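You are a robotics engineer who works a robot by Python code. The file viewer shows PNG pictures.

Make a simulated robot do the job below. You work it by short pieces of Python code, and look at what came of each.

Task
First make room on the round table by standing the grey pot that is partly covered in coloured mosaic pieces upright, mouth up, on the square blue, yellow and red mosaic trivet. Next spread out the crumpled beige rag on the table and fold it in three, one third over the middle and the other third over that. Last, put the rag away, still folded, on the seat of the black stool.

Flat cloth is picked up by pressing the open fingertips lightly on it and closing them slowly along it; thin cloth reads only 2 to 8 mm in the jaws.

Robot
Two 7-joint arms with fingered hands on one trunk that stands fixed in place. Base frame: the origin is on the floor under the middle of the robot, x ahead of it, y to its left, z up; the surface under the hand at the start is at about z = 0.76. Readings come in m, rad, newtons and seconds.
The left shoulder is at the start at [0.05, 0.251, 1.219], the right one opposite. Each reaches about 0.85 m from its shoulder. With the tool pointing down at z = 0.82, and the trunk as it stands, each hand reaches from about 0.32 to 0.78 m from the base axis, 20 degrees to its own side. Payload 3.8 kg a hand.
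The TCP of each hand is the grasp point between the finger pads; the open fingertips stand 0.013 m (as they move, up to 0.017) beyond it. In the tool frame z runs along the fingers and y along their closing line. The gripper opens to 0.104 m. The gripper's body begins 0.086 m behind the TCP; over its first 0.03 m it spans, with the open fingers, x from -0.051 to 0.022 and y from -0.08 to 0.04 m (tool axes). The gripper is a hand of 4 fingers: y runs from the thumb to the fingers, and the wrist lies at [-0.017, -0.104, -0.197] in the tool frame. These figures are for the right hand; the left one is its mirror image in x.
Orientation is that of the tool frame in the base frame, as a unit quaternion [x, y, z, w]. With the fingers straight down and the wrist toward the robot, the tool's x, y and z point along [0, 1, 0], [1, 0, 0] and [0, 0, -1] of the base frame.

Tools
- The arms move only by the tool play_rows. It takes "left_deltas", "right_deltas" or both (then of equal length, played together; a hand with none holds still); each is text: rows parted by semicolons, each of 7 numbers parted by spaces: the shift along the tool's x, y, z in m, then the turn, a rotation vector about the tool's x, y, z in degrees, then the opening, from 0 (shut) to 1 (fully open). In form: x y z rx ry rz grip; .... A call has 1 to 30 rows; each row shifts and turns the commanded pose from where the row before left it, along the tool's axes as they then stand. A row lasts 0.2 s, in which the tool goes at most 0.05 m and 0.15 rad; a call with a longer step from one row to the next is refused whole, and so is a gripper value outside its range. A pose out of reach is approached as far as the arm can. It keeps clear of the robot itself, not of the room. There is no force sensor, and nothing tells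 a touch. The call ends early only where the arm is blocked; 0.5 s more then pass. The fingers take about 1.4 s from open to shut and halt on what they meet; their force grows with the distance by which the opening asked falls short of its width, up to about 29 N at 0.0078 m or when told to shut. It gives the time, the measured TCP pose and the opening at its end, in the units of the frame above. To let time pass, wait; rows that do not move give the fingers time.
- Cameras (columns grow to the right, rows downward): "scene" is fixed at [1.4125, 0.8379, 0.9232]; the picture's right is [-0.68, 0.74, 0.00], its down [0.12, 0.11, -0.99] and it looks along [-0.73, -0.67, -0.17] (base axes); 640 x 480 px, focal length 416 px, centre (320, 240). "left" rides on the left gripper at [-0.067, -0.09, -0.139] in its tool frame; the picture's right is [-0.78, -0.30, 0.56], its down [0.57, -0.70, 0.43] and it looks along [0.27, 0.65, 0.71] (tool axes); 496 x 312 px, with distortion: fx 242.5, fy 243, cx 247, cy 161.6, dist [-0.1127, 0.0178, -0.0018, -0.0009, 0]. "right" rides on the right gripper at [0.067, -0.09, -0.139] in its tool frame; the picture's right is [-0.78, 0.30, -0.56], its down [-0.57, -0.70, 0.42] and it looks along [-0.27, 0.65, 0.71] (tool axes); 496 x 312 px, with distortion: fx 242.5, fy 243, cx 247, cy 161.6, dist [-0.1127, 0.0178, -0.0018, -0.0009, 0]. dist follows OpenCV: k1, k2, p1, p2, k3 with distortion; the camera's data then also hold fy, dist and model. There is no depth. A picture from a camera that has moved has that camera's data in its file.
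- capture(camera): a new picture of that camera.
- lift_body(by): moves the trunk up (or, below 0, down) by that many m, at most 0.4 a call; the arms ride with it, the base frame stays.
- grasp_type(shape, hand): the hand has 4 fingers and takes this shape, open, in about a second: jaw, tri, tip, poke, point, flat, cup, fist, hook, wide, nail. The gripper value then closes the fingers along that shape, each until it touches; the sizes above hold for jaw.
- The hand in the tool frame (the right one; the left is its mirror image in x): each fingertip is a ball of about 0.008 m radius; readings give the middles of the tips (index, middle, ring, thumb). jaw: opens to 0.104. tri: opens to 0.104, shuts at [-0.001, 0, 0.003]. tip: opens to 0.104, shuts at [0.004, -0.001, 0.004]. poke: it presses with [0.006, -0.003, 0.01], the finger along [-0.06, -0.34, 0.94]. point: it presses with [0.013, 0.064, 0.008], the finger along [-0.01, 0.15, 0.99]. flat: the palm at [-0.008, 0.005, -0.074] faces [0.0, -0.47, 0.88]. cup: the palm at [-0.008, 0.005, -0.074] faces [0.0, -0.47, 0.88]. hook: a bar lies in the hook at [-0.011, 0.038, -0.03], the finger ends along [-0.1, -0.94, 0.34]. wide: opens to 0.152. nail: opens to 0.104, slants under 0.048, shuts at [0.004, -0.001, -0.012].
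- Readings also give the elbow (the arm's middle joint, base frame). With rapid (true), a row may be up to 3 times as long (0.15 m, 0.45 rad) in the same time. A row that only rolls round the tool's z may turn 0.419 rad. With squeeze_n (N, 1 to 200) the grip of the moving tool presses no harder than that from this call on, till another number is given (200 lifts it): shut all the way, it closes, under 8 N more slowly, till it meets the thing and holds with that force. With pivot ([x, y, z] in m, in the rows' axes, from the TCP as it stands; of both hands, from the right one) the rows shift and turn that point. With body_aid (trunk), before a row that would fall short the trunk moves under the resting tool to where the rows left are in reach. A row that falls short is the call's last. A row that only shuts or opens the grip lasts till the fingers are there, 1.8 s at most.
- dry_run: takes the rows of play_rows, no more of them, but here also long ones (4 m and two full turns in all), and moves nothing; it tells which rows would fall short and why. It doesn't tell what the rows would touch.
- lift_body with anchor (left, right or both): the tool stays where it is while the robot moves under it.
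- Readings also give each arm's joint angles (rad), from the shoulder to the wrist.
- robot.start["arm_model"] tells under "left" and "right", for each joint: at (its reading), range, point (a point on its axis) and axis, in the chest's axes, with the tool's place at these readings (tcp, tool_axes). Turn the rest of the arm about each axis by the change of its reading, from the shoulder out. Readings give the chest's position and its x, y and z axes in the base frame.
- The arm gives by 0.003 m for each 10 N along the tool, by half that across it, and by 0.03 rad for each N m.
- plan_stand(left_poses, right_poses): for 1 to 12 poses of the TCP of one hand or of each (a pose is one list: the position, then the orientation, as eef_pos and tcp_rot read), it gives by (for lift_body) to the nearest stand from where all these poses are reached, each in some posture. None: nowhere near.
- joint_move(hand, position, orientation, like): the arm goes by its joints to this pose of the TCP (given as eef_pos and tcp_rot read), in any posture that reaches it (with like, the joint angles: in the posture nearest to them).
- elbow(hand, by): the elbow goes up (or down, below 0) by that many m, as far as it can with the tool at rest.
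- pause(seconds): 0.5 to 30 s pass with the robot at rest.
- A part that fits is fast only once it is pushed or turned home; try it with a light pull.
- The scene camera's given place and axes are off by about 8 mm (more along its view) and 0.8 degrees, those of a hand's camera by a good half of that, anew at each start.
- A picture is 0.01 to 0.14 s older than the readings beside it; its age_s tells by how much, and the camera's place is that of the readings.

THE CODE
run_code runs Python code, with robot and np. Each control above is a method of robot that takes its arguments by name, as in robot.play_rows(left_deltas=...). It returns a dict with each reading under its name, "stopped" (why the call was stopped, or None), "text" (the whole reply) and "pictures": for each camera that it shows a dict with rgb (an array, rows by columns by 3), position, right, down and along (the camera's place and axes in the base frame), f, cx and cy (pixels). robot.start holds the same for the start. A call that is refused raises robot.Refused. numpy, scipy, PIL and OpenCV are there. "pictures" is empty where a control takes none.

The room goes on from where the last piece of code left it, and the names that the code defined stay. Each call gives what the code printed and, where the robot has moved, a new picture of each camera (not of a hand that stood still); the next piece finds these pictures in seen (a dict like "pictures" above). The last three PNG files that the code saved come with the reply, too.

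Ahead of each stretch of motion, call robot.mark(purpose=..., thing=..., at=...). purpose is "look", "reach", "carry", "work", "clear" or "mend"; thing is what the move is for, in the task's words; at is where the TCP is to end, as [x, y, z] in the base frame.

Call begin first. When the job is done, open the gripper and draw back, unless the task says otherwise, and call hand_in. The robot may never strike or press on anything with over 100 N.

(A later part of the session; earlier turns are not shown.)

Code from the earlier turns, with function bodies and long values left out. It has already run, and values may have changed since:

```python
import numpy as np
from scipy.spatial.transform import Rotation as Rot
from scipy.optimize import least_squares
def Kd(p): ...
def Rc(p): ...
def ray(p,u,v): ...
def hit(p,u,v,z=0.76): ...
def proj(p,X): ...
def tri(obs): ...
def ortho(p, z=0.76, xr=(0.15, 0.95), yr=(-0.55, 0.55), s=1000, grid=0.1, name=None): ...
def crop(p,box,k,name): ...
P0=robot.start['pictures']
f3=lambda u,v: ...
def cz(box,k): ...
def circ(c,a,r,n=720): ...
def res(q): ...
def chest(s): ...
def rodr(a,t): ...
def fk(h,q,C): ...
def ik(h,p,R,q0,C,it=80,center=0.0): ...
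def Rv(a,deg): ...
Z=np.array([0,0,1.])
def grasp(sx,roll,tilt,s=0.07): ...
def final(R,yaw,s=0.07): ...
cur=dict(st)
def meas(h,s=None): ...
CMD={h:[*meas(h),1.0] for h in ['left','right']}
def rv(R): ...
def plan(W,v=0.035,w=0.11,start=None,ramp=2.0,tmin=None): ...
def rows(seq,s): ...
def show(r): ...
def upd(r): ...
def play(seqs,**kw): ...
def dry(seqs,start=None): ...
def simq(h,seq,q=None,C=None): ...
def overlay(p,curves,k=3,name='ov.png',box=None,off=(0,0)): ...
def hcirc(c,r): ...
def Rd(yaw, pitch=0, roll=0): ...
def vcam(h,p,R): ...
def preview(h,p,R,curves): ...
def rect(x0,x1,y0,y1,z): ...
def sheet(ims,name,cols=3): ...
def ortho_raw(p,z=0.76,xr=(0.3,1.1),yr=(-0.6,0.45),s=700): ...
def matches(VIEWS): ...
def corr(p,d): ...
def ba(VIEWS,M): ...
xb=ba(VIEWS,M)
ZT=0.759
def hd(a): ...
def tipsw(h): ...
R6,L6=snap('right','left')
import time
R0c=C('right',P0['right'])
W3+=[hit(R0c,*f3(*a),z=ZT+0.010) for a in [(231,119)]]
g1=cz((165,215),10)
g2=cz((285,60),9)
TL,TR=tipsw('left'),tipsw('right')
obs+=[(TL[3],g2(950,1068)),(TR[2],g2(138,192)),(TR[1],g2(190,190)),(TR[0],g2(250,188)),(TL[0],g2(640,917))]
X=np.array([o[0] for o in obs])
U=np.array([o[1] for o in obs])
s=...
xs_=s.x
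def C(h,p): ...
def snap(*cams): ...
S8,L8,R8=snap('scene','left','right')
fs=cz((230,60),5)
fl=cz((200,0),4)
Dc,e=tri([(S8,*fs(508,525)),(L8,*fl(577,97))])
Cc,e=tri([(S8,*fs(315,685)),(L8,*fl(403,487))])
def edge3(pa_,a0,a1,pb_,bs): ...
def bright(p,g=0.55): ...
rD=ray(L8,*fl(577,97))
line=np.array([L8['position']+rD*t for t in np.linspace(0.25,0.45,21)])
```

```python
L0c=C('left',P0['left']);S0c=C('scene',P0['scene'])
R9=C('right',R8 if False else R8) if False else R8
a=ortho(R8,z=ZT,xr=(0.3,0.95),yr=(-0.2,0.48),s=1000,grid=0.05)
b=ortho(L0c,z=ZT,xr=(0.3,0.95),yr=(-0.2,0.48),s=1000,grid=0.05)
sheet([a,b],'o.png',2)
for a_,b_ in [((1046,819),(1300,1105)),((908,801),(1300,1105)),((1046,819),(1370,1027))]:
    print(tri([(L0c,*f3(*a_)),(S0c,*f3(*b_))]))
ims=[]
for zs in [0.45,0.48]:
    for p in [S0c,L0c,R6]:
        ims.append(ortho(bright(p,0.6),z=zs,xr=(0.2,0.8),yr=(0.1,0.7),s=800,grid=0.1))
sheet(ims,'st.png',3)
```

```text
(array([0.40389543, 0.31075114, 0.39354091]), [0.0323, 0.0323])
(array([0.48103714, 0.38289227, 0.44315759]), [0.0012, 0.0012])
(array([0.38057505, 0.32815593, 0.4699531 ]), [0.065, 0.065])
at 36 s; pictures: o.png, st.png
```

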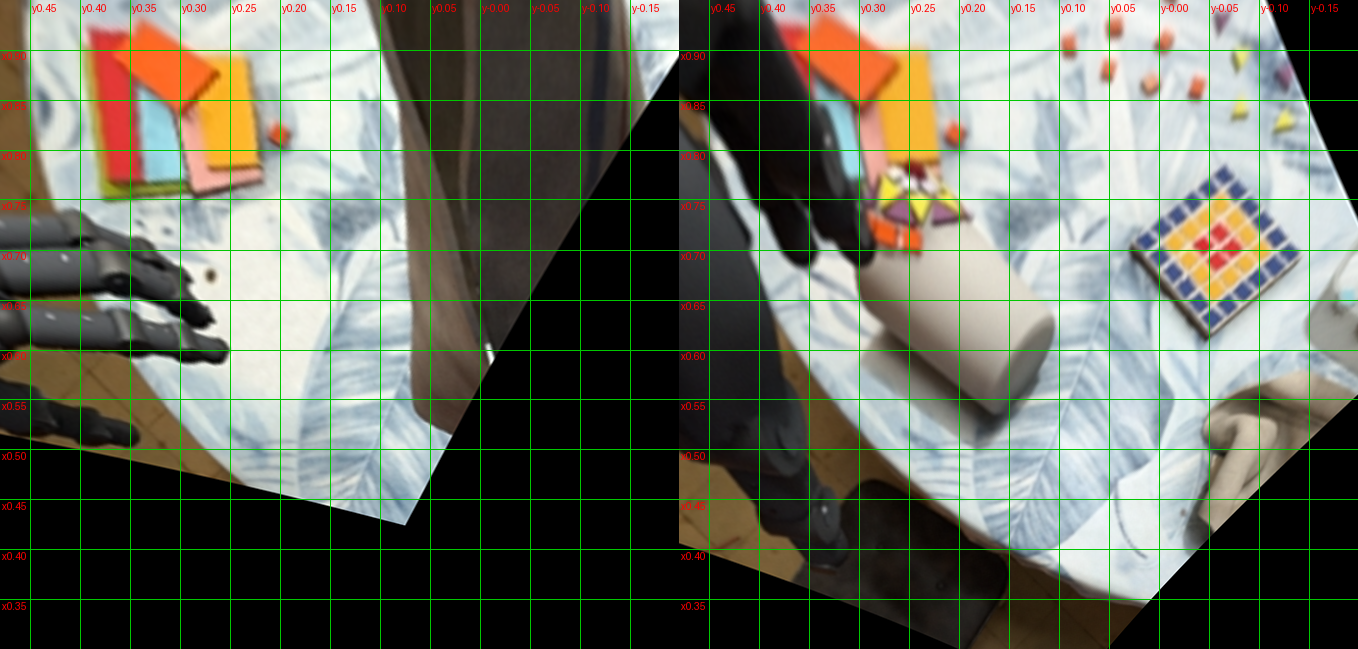

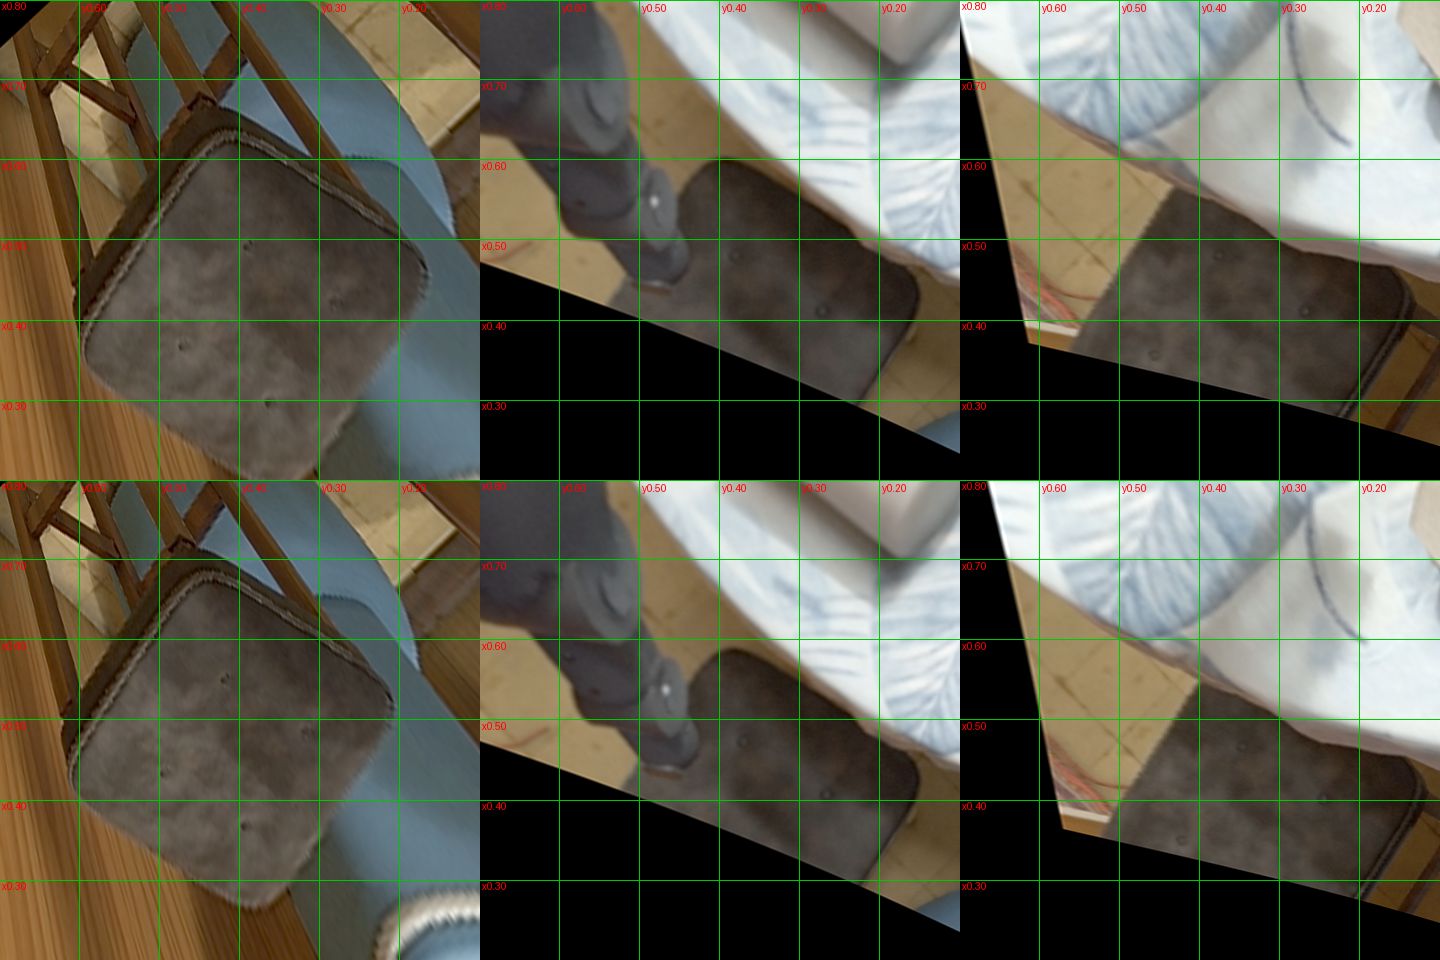

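```python
TC=np.array([0.935,-0.15]);TRAD=0.603
def poly(P,n=15):
    P=np.array(P,float);return np.concatenate([np.linspace(P[i],P[(i+1)%len(P)],n) for i in range(len(P))])
OBS=np.r_[poly([(0.697,0.031),(0.775,-0.059),(0.686,-0.135),(0.608,-0.045)]),poly([(0.748,0.378),(0.752,0.285),(0.767,0.218),(0.89,0.23),(0.92,0.39)]),[(0.808,0.197),(0.87,0.055),(0.895,0.095),(0.855,0.012)],poly([(0.54,-0.25),(0.62,-0.14),(0.72,-0.2),(0.64,-0.32)])]
def clear(c,a,sw,su):
    w=hd(a)[:2];u=hd(a+90)[:2];d=OBS-c;q=np.abs(np.stack([d@w,d@u],1))-[sw/2,su/2]
    do=(np.linalg.norm(np.maximum(q,0),axis=1)+np.minimum(q.max(1),0)).min()
    cs=np.array([c+i*w*sw/2+j*u*su/2 for i in(-1,1) for j in (-1,1)])
    return do,(TRAD-np.linalg.norm(cs-TC,axis=1)),cs
for a in range(-70,21,10):
    best=None
    for x in np.arange(0.45,0.68,0.004):
        for y in np.arange(-0.05,0.22,0.004):
            do,de,cs=clear(np.array([x,y]),a,0.28,0.28);sc=min(do-0.005,de.min())
            if best is None or sc>best[0]:best=(sc,x,y,do,de,cs)
    print(a,np.round(best[:4],3),best[4].round(3),best[5].round(2).tolist())
def pose(p,R): return [*map(float,p),*map(float,Rot.from_matrix(R).as_quat())]
for p,R in [((0.78,0.13,0.771),Rd(-20,5)),((0.75,0.1,0.771),Rd(-40,5)),((0.385,0.37,0.46),Rd(-33,0))]:
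    print(p,robot.plan_stand(left_poses=[pose(p,R)])['text'])
for p,R in [((0.47,0.18,0.771),Rd(20,5)),((0.47,0.18,0.771),Rd(-20,5)),((0.47,0.18,0.771),Rd(-45,5)),((0.76,0.16,0.771),Rd(40,10)),((0.32,0.26,0.46),Rd(57,0))]:
    print(p,robot.plan_stand(right_poses=[pose(p,R)])['text'])
```

```text
-70 [-0.011  0.642  0.154 -0.006] [-0.008  0.076  0.206  0.355] [[0.46, 0.24], [0.73, 0.33], [0.56, -0.03], [0.82, 0.07]]
-60 [-0.006  0.638  0.158 -0.001] [-0.003  0.047  0.236  0.325] [[0.45, 0.21], [0.69, 0.35], [0.59, -0.03], [0.83, 0.11]]
-50 [-0.001  0.626  0.162  0.004] [-0.001  0.016  0.257  0.288] [[0.43, 0.18], [0.64, 0.36], [0.61, -0.04], [0.82, 0.14]]
-40 [-0.008  0.586  0.142 -0.003] [-0.008 -0.008  0.258  0.259] [[0.39, 0.12], [0.57, 0.34], [0.6, -0.06], [0.78, 0.16]]
-30 [-0.017  0.534  0.082 -0.012] [-0.016 -0.016  0.251  0.251] [[0.34, 0.03], [0.48, 0.27], [0.59, -0.11], [0.73, 0.13]]
-20 [-0.021  0.498  0.014 -0.016] [-0.019 -0.021  0.249  0.246] [[0.32, -0.07], [0.41, 0.19], [0.58, -0.17], [0.68, 0.1]]
-10 [-0.022  0.482 -0.05  -0.017] [-0.012 -0.021  0.258  0.242] [[0.32, -0.16], [0.37, 0.11], [0.6, -0.21], [0.64, 0.06]]
0 [-0.024  0.634  0.154 -0.019] [ 0.132 -0.023  0.373  0.131] [[0.49, 0.01], [0.49, 0.29], [0.77, 0.01], [0.77, 0.29]]
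10 [-0.015  0.642  0.154 -0.009] [ 0.172 -0.015  0.372  0.103] [[0.53, -0.01], [0.48, 0.27], [0.8, 0.04], [0.76, 0.32]]
20 [-0.011  0.642  0.154 -0.006] [ 0.206 -0.008  0.355  0.076] [[0.56, -0.03], [0.46, 0.24], [0.82, 0.07], [0.73, 0.33]]
(0.78, 0.13, 0.771) by: -0.3
(0.75, 0.1, 0.771) by: -0.3
(0.385, 0.37, 0.46) by: -0.2
(0.47, 0.18, 0.771) by: -0.1
(0.47, 0.18, 0.771) by: None
(0.47, 0.18, 0.771) by: None
(0.76, 0.16, 0.771) by: None
(0.32, 0.26, 0.46) by: -0.3
at 36 s; pictures: scene
```

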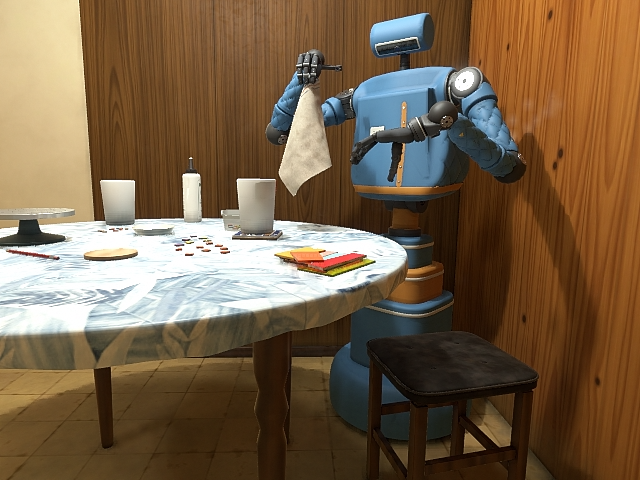

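```python
def Rhs(phi,e,tw=0):
    z=np.cos(np.radians(e))*hd(phi)+np.sin(np.radians(e))*Z;y=hd(phi+90);return Rv(z,tw)@np.stack([np.cross(y,z),y,z],1)
Cn=chest(cur);Drel=np.array([0.377,-0.08,0.971])-meas('right')[0]
def reach(h,p,R,C_=None,q=None):
    q,e,mg,pts=ik(h,np.array(p,float),R,cur[h+'_joint angles'] if q is None else q,C_ or Cn,center=0.2)
    return 'e%.3f m%.2f q%s elb%s wr%s'%(e,mg,q.round(1),pts[3].round(2),pts[5].round(2))
for pr in [(0.56,-0.02,1.27),(0.58,0.05,1.27),(0.54,0.03,1.24)]:
    for yaw in [0,-15,-30]:
        for pit in [30,45]:
            print(pr,yaw,pit,reach('right',pr,Rd(yaw,pit)))
        D=np.array(pr)+Rv(Z,yaw-35)@Drel;phi=62+yaw-35
        for dphi,e in [(0,0),(-25,0),(-25,20),(-25,-20)]:
            print('      left',D.round(2),phi+dphi,e,reach('left',D+Z*0.02,Rhs(phi+dphi,e)))
```

```text
(0.56, -0.02, 1.27) 0 30 e0.000 m0.20 q[ 1.7  0.3 -1.1  1.8  0.6 -1.8  1.2] elb[ 0.37 -0.31  1.26] wr[ 0.37 -0.04  1.39]
(0.56, -0.02, 1.27) 0 45 e0.000 m0.20 q[ 1.5  0.2 -1.   2.   0.1 -1.8  1. ] elb[ 0.37 -0.29  1.17] wr[ 0.35 -0.04  1.34]
      left [0.49 0.03 1.03] 27 0 e0.022 m0.00 q[ 0.5 -0.4 -0.9  1.3  1.5  2.  -0.4] elb[0.19 0.1  0.97] wr[ 0.36 -0.13  1.03]
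      left [0.49 0.03 1.03] 2 0 e0.000 m0.11 q[ 0.3 -0.3 -0.9  1.7  1.5  1.6 -0.5] elb[0.13 0.14 0.93] wr[ 0.3  -0.09  1.04]
      left [0.49 0.03 1.03] 2 20 e0.197 m0.00 q[-0.2 -0.4 -0.1  2.   2.9 -0.3 -1.7] elb[-0.01  0.12  0.93] wr[0.29 0.13 0.94]
      left [0.49 0.03 1.03] 2 -20 e0.000 m0.04 q[ 0.4 -0.4 -0.9  1.8 -1.4 -1.8  2.3] elb[0.16 0.12 0.95] wr[ 0.31 -0.09  1.1 ]
(0.56, -0.02, 1.27) -15 30 e0.000 m0.22 q[ 2.1  0.2 -1.6  1.7  0.9 -1.8  1.6] elb[ 0.34 -0.28  1.37] wr[0.37 0.01 1.39]
(0.56, -0.02, 1.27) -15 45 e0.000 m0.07 q[ 1.2 -0.1 -0.8  1.9 -0.5 -1.9  0.7] elb[ 0.35 -0.18  1.12] wr[0.35 0.02 1.34]
      left [0.51 0.04 1.03] 12 0 e0.000 m0.07 q[ 0.4 -0.3 -0.9  1.5  1.5  1.8 -0.4] elb[0.17 0.12 0.95] wr[ 0.34 -0.1   1.04]
      left [0.51 0.04 1.03] -13 0 e0.000 m0.17 q[ 0.1 -0.2 -0.7  1.9 -1.5 -1.2  2.6] elb[0.09 0.16 0.91] wr[ 0.29 -0.02  1.04]
      left [0.51 0.04 1.03] -13 20 e0.127 m0.00 q[-0.2 -0.4 -0.1  2.   2.9 -0.2 -1.6] elb[0.   0.12 0.93] wr[0.3  0.12 0.95]
      left [0.51 0.04 1.03] -13 -20 e0.000 m0.17 q[ 0.3 -0.2 -0.8  2.  -1.2 -1.6  2.1] elb[0.14 0.16 0.92] wr[ 0.3  -0.02  1.1 ]
(0.56, -0.02, 1.27) -30 30 e0.000 m0.25 q[ 2.4  0.  -1.9  1.5  1.2 -1.8  1.9] elb[ 0.3  -0.22  1.42] wr[0.39 0.06 1.39]
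(0.56, -0.02, 1.27) -30 45 e0.000 m0.05 q[ 1.2 -0.4 -0.7  1.6 -0.9 -1.9  0.6] elb[ 0.32 -0.12  1.11] wr[0.37 0.07 1.34]
      left [0.53 0.05 1.03] -3 0 e0.000 m0.11 q[ 0.2 -0.3 -0.7  1.8 -1.6 -1.3  2.6] elb[0.12 0.14 0.92] wr[ 0.32 -0.04  1.04]
      left [0.53 0.05 1.03] -28 0 e0.000 m0.27 q[ 0.1 -0.1 -0.6  2.1 -1.1 -0.9  2.4] elb[0.08 0.19 0.9 ] wr[0.3  0.05 1.04]
      left [0.53 0.05 1.03] -28 20 e0.000 m0.29 q[ 0.1 -0.1 -0.6  1.8  1.4  0.7  0. ] elb[0.07 0.2  0.9 ] wr[0.32 0.04 0.97]
      left [0.53 0.05 1.03] -28 -20 e0.000 m0.28 q[ 0.3 -0.1 -0.7  2.1 -0.8 -1.3  1.9] elb[0.13 0.19 0.91] wr[0.31 0.05 1.1 ]
(0.58, 0.05, 1.27) 0 30 e0.000 m0.24 q[ 1.7  0.  -1.1  1.6  0.5 -1.8  1.2] elb[ 0.37 -0.24  1.26] wr[0.39 0.03 1.39]
(0.58, 0.05, 1.27) 0 45 e0.000 m0.26 q[ 1.5  0.  -1.1  1.8  0.  -1.7  1.1] elb[ 0.37 -0.23  1.19] wr[0.37 0.03 1.34]
      left [0.51 0.1  1.03] 27 0 e0.000 m0.03 q[ 0.5 -0.4 -0.7  1.4  1.4  1.9 -0.4] elb[0.18 0.12 0.96] wr[ 0.39 -0.09  1.04]
      left [0.51 0.1  1.03] 2 0 e0.000 m0.15 q[ 0.2 -0.2 -0.7  1.8  1.6  1.4 -0.5] elb[0.11 0.15 0.92] wr[ 0.32 -0.02  1.04]
      left [0.51 0.1  1.03] 2 20 e0.167 m0.00 q[-0.1 -0.4  0.   2.   2.9 -0.2 -1.7] elb[0.02 0.13 0.92] wr[0.31 0.17 0.95]
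      left [0.51 0.1  1.03] 2 -20 e0.000 m0.14 q[ 0.3 -0.3 -0.7  1.9 -1.3 -1.7  2.2] elb[0.15 0.15 0.93] wr[ 0.33 -0.02  1.1 ]
(0.58, 0.05, 1.27) -15 30 e0.000 m0.09 q[ 1.8 -0.1 -1.3  1.4  0.5 -1.9  1.4] elb[ 0.36 -0.2   1.29] wr[0.39 0.08 1.39]
(0.58, 0.05, 1.27) -15 45 e0.000 m0.06 q[ 1.6 -0.1 -1.1  1.6 -0.1 -1.9  1.1] elb[ 0.36 -0.18  1.2 ] wr[0.37 0.09 1.34]
      left [0.53 0.11 1.03] 12 0 e0.000 m0.17 q[ 0.4 -0.2 -0.7  1.7  1.6  1.6 -0.5] elb[0.16 0.16 0.93] wr[ 0.36 -0.03  1.04]
      left [0.53 0.11 1.03] -13 0 e0.000 m0.24 q[ 0.1 -0.2 -0.6  2.  -1.3 -1.   2.5] elb[0.08 0.18 0.9 ] wr[0.31 0.05 1.04]
      left [0.53 0.11 1.03] -13 20 e0.096 m0.00 q[-0.1 -0.4 -0.   2.   2.9 -0.1 -1.6] elb[0.03 0.13 0.92] wr[0.32 0.16 0.96]
      left [0.53 0.11 1.03] -13 -20 e0.000 m0.26 q[ 0.3 -0.1 -0.6  2.1 -1.  -1.4  2. ] elb[0.13 0.19 0.91] wr[0.32 0.05 1.1 ]
(0.58, 0.05, 1.27) -30 30 e0.000 m0.19 q[ 2.2 -0.2 -1.7  1.2  1.  -1.8  1.7] elb[ 0.31 -0.15  1.38] wr[0.41 0.13 1.39]
(0.58, 0.05, 1.27) -30 45 e0.000 m0.01 q[ 1.4 -0.4 -0.9  1.3 -0.6 -2.   1. ] elb[ 0.33 -0.1   1.17] wr[0.39 0.14 1.34]
      left [0.55 0.12 1.03] -3 0 e0.000 m0.19 q[ 0.2 -0.2 -0.6  1.9 -1.5 -1.2  2.6] elb[0.11 0.17 0.91] wr[0.34 0.03 1.04]
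      left [0.55 0.12 1.03] -28 0 e0.000 m0.26 q[ 0.  -0.1 -0.4  2.1 -0.9 -0.7  2.1] elb[0.07 0.2  0.9 ] wr[0.32 0.12 1.04]
      left [0.55 0.12 1.03] -28 20 e0.000 m0.36 q[ 0.1 -0.  -0.4  1.9  1.5  0.6  0. ] elb[0.07 0.23 0.9 ] wr[0.34 0.11 0.97]
      left [0.55 0.12 1.03] -28 -20 e0.000 m0.30 q[ 0.2 -0.1 -0.4  2.2 -0.6 -1.2  1.8] elb[0.13 0.22 0.91] wr[0.33 0.12 1.1 ]
(0.54, 0.03, 1.24) 0 30 e0.000 m0.15 q[ 1.7  0.1 -1.2  1.8  0.5 -1.9  1.3] elb[ 0.37 -0.27  1.25] wr[0.35 0.01 1.36]
(0.54, 0.03, 1.24) 0 45 e0.000 m0.14 q[ 1.4  0.1 -1.1  2.  -0.1 -1.9  1. ] elb[ 0.37 -0.24  1.15] wr[0.33 0.01 1.31]
      left [0.47 0.08 1.  ] 27 0 e0.000 m0.00 q[ 0.3 -0.4 -0.8  1.4  1.4  1.9 -0.3] elb[0.15 0.11 0.95] wr[ 0.35 -0.11  1.01]
      left [0.47 0.08 1.  ] 2 0 e0.000 m0.19 q[ 0.1 -0.2 -0.8  1.8  1.5  1.5 -0.4] elb[0.08 0.16 0.91] wr[ 0.28 -0.04  1.01]
      left [0.47 0.08 1.  ] 2 20 e0.174 m0.00 q[-0.3 -0.4 -0.   2.   2.9 -0.3 -1.7] elb[-0.03  0.12  0.93] wr[0.27 0.15 0.92]
      left [0.47 0.08 1.  ] 2 -20 e0.000 m0.12 q[ 0.2 -0.3 -0.8  1.9 -1.4 -1.6  2.3] elb[0.1  0.14 0.92] wr[ 0.29 -0.04  1.07]
(0.54, 0.03, 1.24) -15 30 e0.000 m0.25 q[ 2.2  0.  -1.7  1.7  1.  -1.8  1.8] elb[ 0.33 -0.23  1.38] wr[0.35 0.06 1.36]
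(0.54, 0.03, 1.24) -15 45 e0.000 m0.08 q[ 1.2 -0.3 -0.9  1.8 -0.6 -1.9  0.7] elb[ 0.33 -0.14  1.09] wr[0.33 0.07 1.31]
      left [0.49 0.09 1.  ] 12 0 e0.000 m0.15 q[ 0.2 -0.2 -0.8  1.7  1.5  1.6 -0.4] elb[0.12 0.15 0.92] wr[ 0.32 -0.05  1.01]
      left [0.49 0.09 1.  ] -13 0 e0.000 m0.21 q[-0.1 -0.2 -0.6  2.  -1.5 -1.   2.6] elb[0.03 0.17 0.91] wr[0.27 0.03 1.01]
      left [0.49 0.09 1.  ] -13 20 e0.103 m0.00 q[-0.2 -0.4 -0.1  2.   2.9 -0.2 -1.6] elb[-0.02  0.12  0.93] wr[0.28 0.14 0.93]
      left [0.49 0.09 1.  ] -13 -20 e0.000 m0.24 q[ 0.1 -0.2 -0.7  2.1 -1.2 -1.4  2.1] elb[0.08 0.18 0.91] wr[0.28 0.03 1.07]
(0.54, 0.03, 1.24) -30 30 e0.000 m0.23 q[ 2.3 -0.1 -1.9  1.5  1.2 -1.8  2. ] elb[ 0.3  -0.17  1.42] wr[0.37 0.11 1.36]
(0.54, 0.03, 1.24) -30 45 e0.002 m0.00 q[ 1.2 -0.4 -0.9  1.6 -0.9 -2.   0.8] elb[ 0.31 -0.1   1.11] wr[0.35 0.12 1.3 ]
      left [0.51 0.1  1.  ] -3 0 e0.000 m0.22 q[ 0.1 -0.2 -0.7  1.9  1.6  1.2 -0.5] elb[0.08 0.18 0.91] wr[0.3  0.01 1.01]
      left [0.51 0.1  1.  ] -28 0 e0.000 m0.26 q[-0.1 -0.1 -0.4  2.1 -1.1 -0.6  2.3] elb[0.02 0.19 0.9 ] wr[0.28 0.1  1.01]
      left [0.51 0.1  1.  ] -28 20 e0.033 m0.00 q[-0.2 -0.4 -0.1  2.   2.9 -0.2 -1.5] elb[0.   0.12 0.93] wr[0.3  0.13 0.94]
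      left [0.51 0.1  1.  ] -28 -20 e0.000 m0.26 q[ 0.1 -0.1 -0.5  2.3 -0.8 -1.2  1.9] elb[0.08 0.21 0.9 ] wr[0.29 0.1  1.07]
at 36 s; pictures: none, as the robot has not moved
```

```python
def dry2(W,start=None,v=0.12,w=0.4):
    # coarse rows for dry_run
    start=start or CMD
    sq=plan(W,start=start);n=len(next(iter(sq.values())));k=max(1,int(np.ceil(n/29)));idx=sorted(set(list(range(k-1,n,k))+[n-1]))
    r=robot.dry_run(**{h+'_deltas':rows([s[i] for i in idx],start[h]) for h,s in sq.items()})
    return n,k,[l for l in r['text'].split('\n') if 'fingertips' not in l]
for pr,yaw,pit in [((0.57,0.0,1.27),-30,30),((0.58,-0.03,1.27),-30,25),((0.57,0.03,1.25),-20,30),((0.57,0.0,1.27),-40,20)]:
    pr=np.array(pr);D=pr+Rv(Z,yaw-35)@Drel;phi0=62+yaw-35
    for dphi,e in [(-15,0),(-30,0),(-30,-20),(-30,15)]:
        Rl=Rhs(phi0+dphi,e);g=D+Z*0.025+hd(phi0)*0.02
        W={'right':[(pr,Rd(yaw,pit),0),(None,None,None),(np.array([0.47,0.0,1.15]),Rd(0,15),0)],'left':[(g-Rl[:,2]*0.08,Rl,0.5),(g,Rl,0.5),(np.array([0.59,0.2,1.15]),Rd(-50,15),0)]}
        print(pr,yaw,phi0+dphi,e,dry2(W))
```

```text
[0.57 0.   1.27] -30 -18 0 (61, 3, ['every row is in reach'])
[0.57 0.   1.27] -30 -33 0 (57, 2, ['every row is in reach'])
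[0.57 0.   1.27] -30 -33 -20 (55, 2, ['left hand would fall short: row 7, 8, 9, 10, 11 (row 7: joint 4 at its end (1 is at the shoulder); short by 0.004 m and 0.052 rad; another posture of the arm reaches the last pose; with body_aid the robot looks for a place from which the rows are in reach)'])
[0.57 0.   1.27] -30 -33 15 (59, 3, ["left hand would fall short: row 7, 8, 9, 10, 11, 12, 13 (row 7: the arm would meet the robot's body; short by 0.014 m and 0.14 rad; another posture of the arm reaches the last pose; with body_aid the robot looks for a place from which the rows are in reach)"])
[ 0.58 -0.03  1.27] -30 -18 0 (61, 3, ['every row is in reach'])
[ 0.58 -0.03  1.27] -30 -33 0 (57, 2, ['every row is in reach'])
[ 0.58 -0.03  1.27] -30 -33 -20 (55, 2, ['left hand would fall short: row 8, 9 (row 8: joint 4 at its end (1 is at the shoulder); short by 0.011 m and 0.157 rad; another posture of the arm reaches the last pose; with body_aid the robot looks for a place from which the rows are in reach)'])
[ 0.58 -0.03  1.27] -30 -33 15 (59, 3, ["left hand would fall short: row 7, 8, 9, 10, 11, 12, 13, 14 (row 7: the arm would meet the robot's body; short by 0.019 m and 0.175 rad; another posture of the arm reaches the last pose; with body_aid the robot looks for a place from which the rows are in reach)"])
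[0.57 0.03 1.25] -20 -8 0 (64, 3, ['every row is in reach'])
[0.57 0.03 1.25] -20 -23 0 (60, 3, ['every row is in reach'])
[0.57 0.03 1.25] -20 -23 -20 (58, 2, ['left hand would fall short: row 8, 9, 10, 11, 12 (row 8: joint 4 at its end (1 is at the shoulder); short by 0.007 m and 0.175 rad; another posture of the arm reaches the last pose; with body_aid the robot looks for a place from which the rows are in reach)'])
[0.57 0.03 1.25] -20 -23 15 (62, 3, ["left hand would fall short: row 6, 7, 8, 9, 10, 11, 12, 13, 14, 15 (row 6: the arm would meet the robot's body; short by 0.003 m and 0.087 rad; another posture of the arm reaches the last pose; with body_aid the robot looks for a place from which the rows are in reach)"])
[0.57 0.   1.27] -40 -28 0 (58, 2, ['every row is in reach'])
[0.57 0.   1.27] -40 -43 0 (54, 2, ['every row is in reach'])
[0.57 0.   1.27] -40 -43 -20 (51, 2, ['every row is in reach'])
[0.57 0.   1.27] -40 -43 15 (57, 2, ['every row is in reach'])
at 36 s; pictures: scene
```

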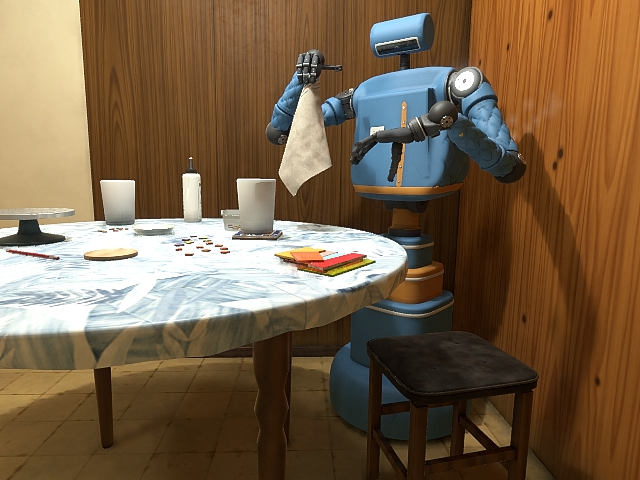

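```python
pr=np.array([0.57,0.0,1.27]);Rr_=Rd(-40,22)
D=pr+Rv(Z,-75)@Drel;Rl=Rhs(-38,-8);g=D+Z*0.025+hd(-13)*0.02;print(D,g)
W={'right':[(pr,Rr_,0)],'left':[(g-Rl[:,2]*0.10,Rl,0.55)]}
print(dry2(W))
robot.mark(purpose='reach',thing='second corner of the hanging beige rag',at=g.round(3).tolist())
r=robot.grasp_type(shape='jaw',hand='left');upd(r);CMD['left'][2]=1.0
r=play(plan(W,v=0.03,w=0.10,ramp=3))
time.sleep(1.5)
S9,L9,R9=snap('scene','left','right')
crop(S9,(230,20,450,250),5,'sc.png');crop(bright(L9,0.75),(0,0,496,312),3,'lc.png');crop(bright(R9,0.7),(0,0,496,312),3,'rc.png')
```

```text
[0.54930141 0.07686181 1.0319    ] [0.56878881 0.07236279 1.0569    ]
(21, 1, ['every row is in reach'])
left [0.4907 0.1327 1.0712] err [-0.1 -0.6  0.4] [0.1 0.2 0.1] open 0.057 q [-0.02  0.01 -0.34  2.45 -0.41 -0.93  1.75] elb [0.05 0.24 0.89]
right [ 5.6690e-01 -5.0000e-04  1.2707e+00] err [-3.1 -0.5  0.7] [-0.2 -0.1 -0.1] open 0.0092 q [ 2.15 -0.12 -1.6   1.2   1.04 -2.02  1.73] elb [ 0.33 -0.19  1.37]
t 43.0 stopped None chest [0.0327, 0.0018, 1.2199]
at 45 s; pictures: scene, right, left, sc.png, lc.png, rc.png
```

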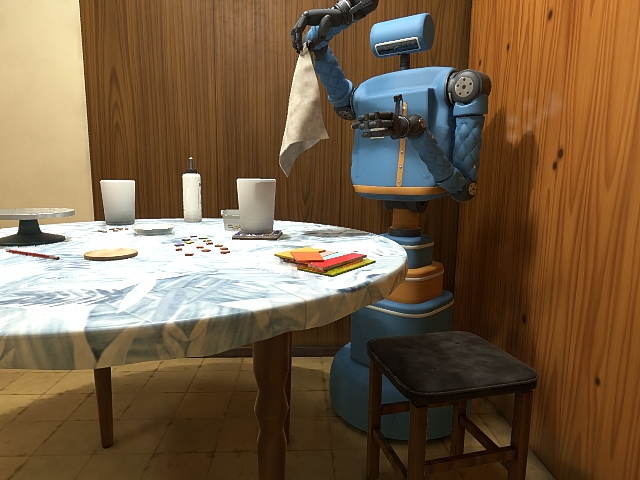

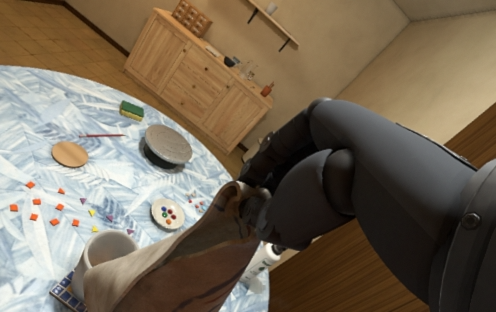

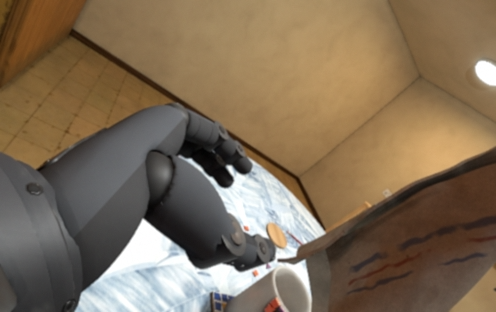

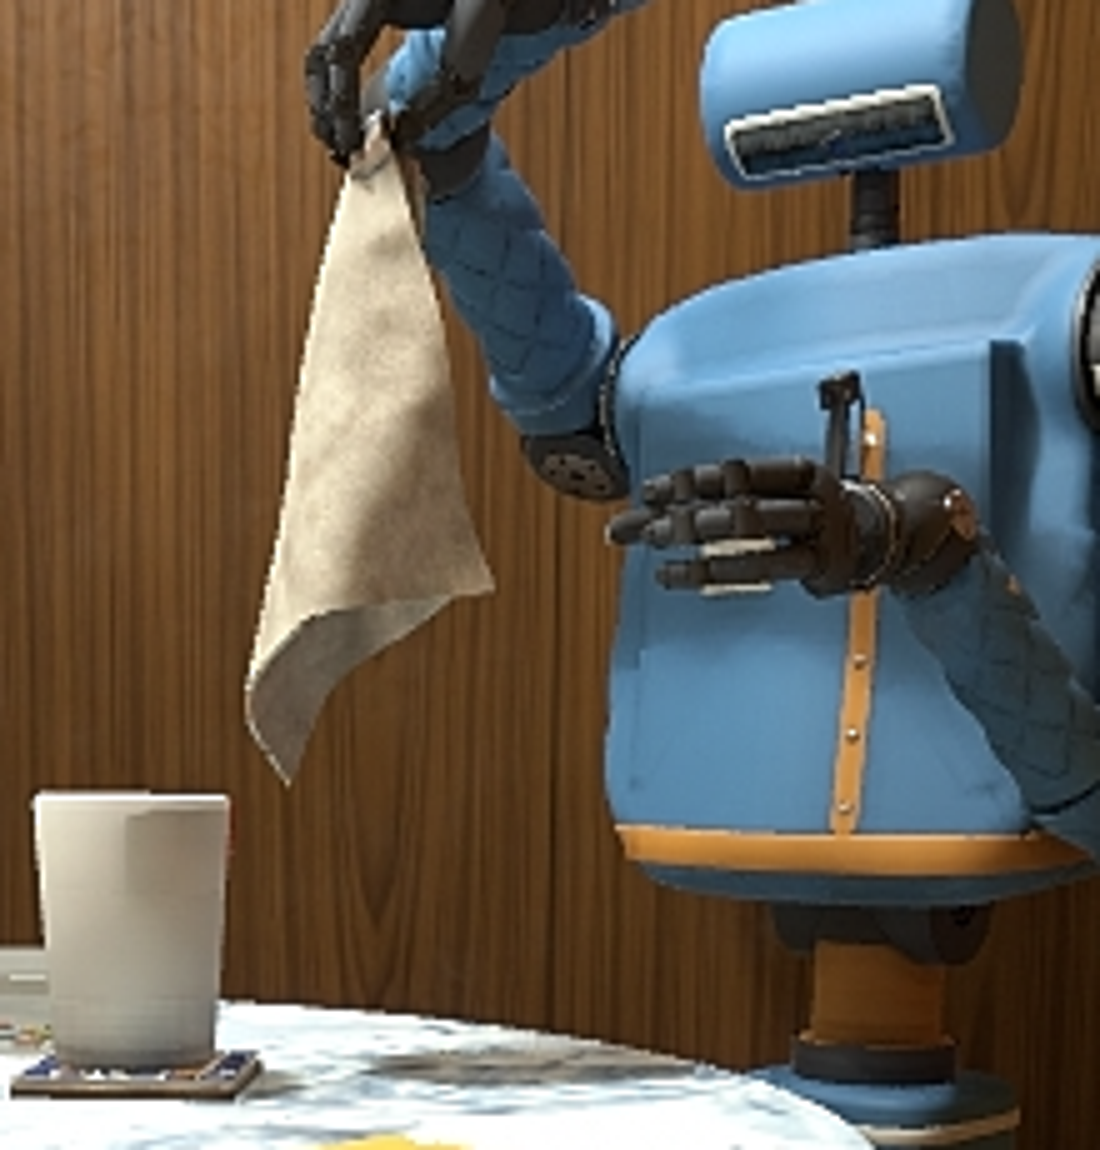

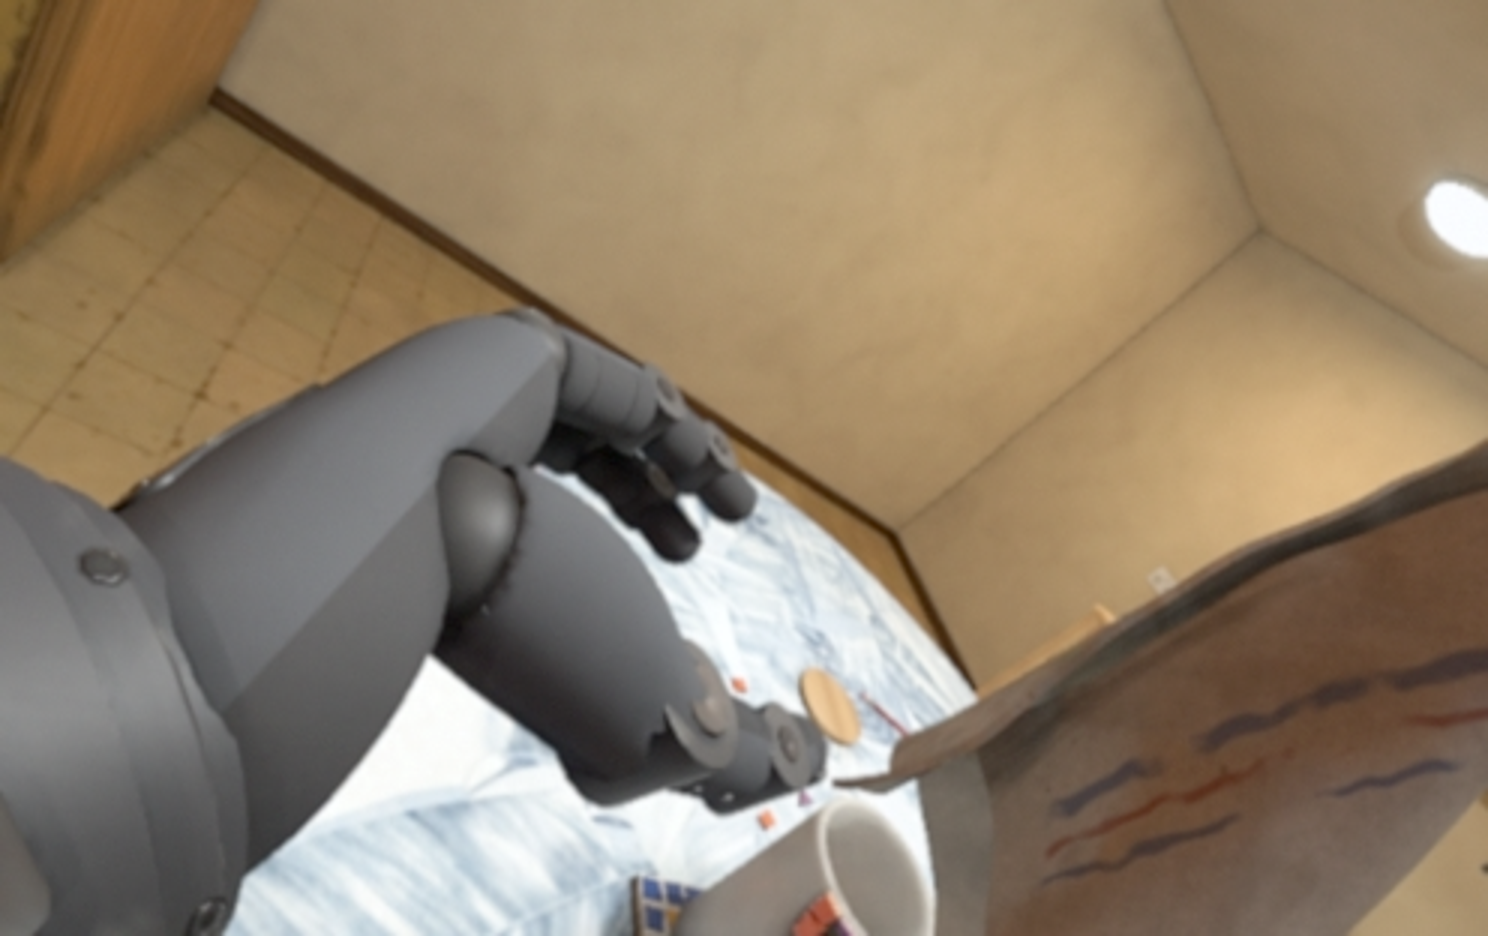

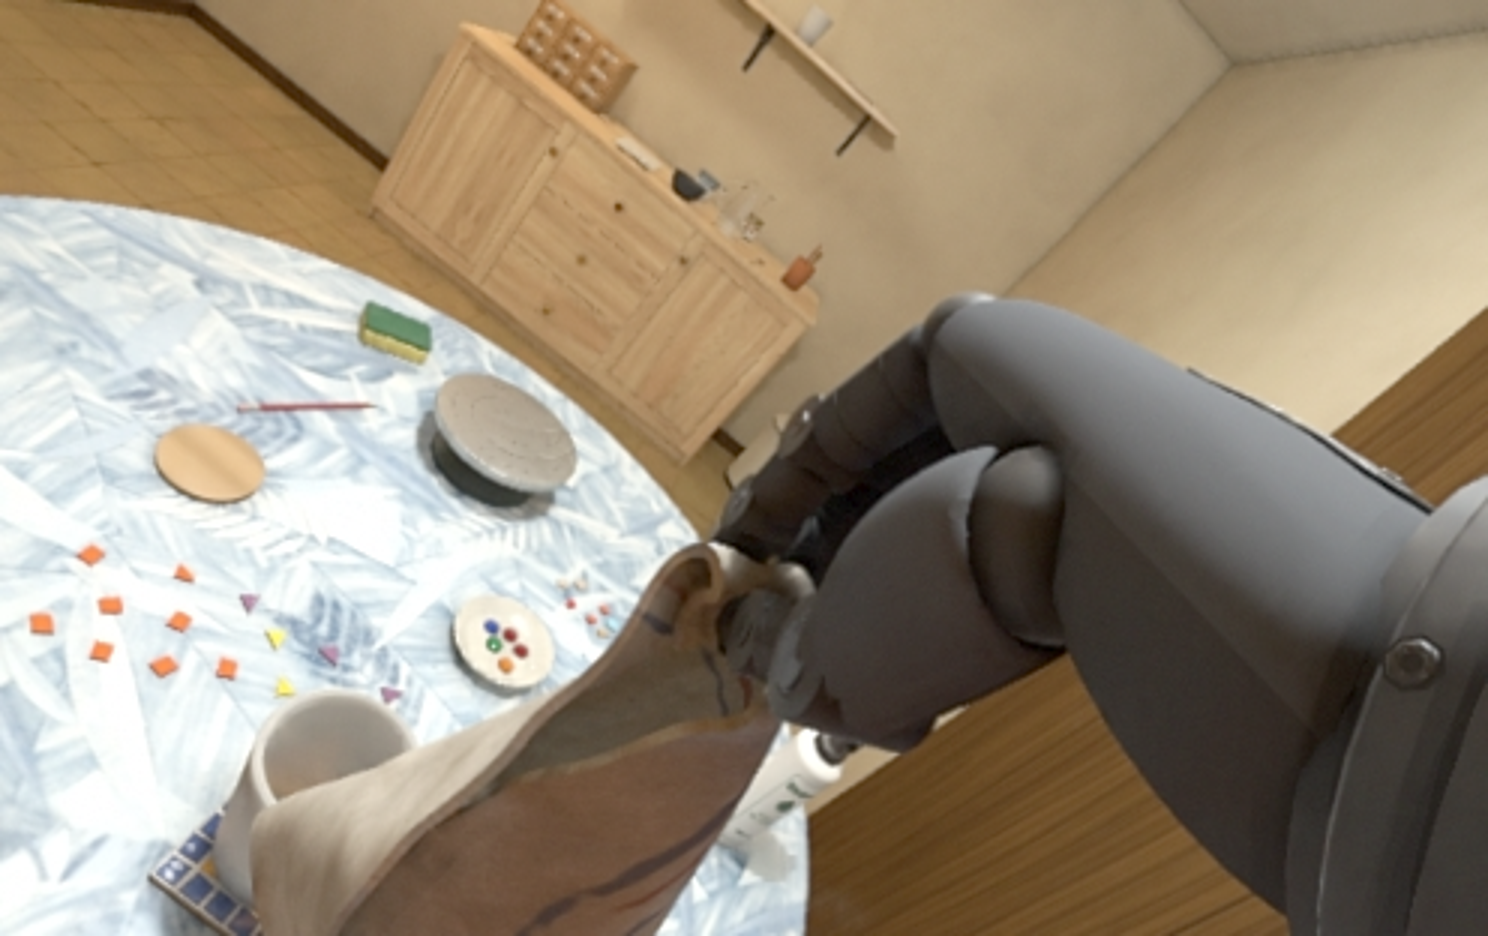

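```python
crop(bright(L9,0.65),(255,190,405,312),9,'lc.png');crop(S9,(270,90,350,185),12,'sc.png');crop(bright(R9,0.7),(70,170,280,312),6,'rc.png')
fs=cz((230,20),5)
for a in [(895,742),(975,750),(838,781),(890,790)]:
    for b in [(494,590),(455,598)]:
        print(a,b,tri([(L9,*f3(*a)),(S9,*fs(*b))]))
print(cur['right_fingertips'])
```

```text
(895, 742) (494, 590) (array([0.54321357, 0.06545424, 1.04396225]), [0.0132, 0.0132])
(895, 742) (455, 598) (array([0.56493511, 0.05772865, 1.0362891 ]), [0.0107, 0.0107])
(975, 750) (494, 590) (array([0.53298548, 0.05321773, 1.0562767 ]), [0.0242, 0.0242])
(975, 750) (455, 598) (array([0.55456052, 0.04418184, 1.04949901]), [0.0227, 0.0227])
(838, 781) (494, 590) (array([0.53622357, 0.06545974, 1.03405794]), [0.0019, 0.0019])
(838, 781) (455, 598) (array([0.55696326, 0.05772512, 1.02562626]), [0.0017, 0.0017])
(890, 790) (494, 590) (array([0.53117368, 0.05672558, 1.0415457 ]), [0.0092, 0.0092])
(890, 790) (455, 598) (array([0.55190341, 0.04808423, 1.03360444]), [0.0063, 0.0063])
[[0.0088, 0.0122, 0.003], [-0.0108, 0.0143, 0.0039], [-0.03, 0.0091, -0.0008], [-0.0016, -0.0017, -0.0007]]
at 45 s; pictures: lc.png, sc.png, rc.png
```

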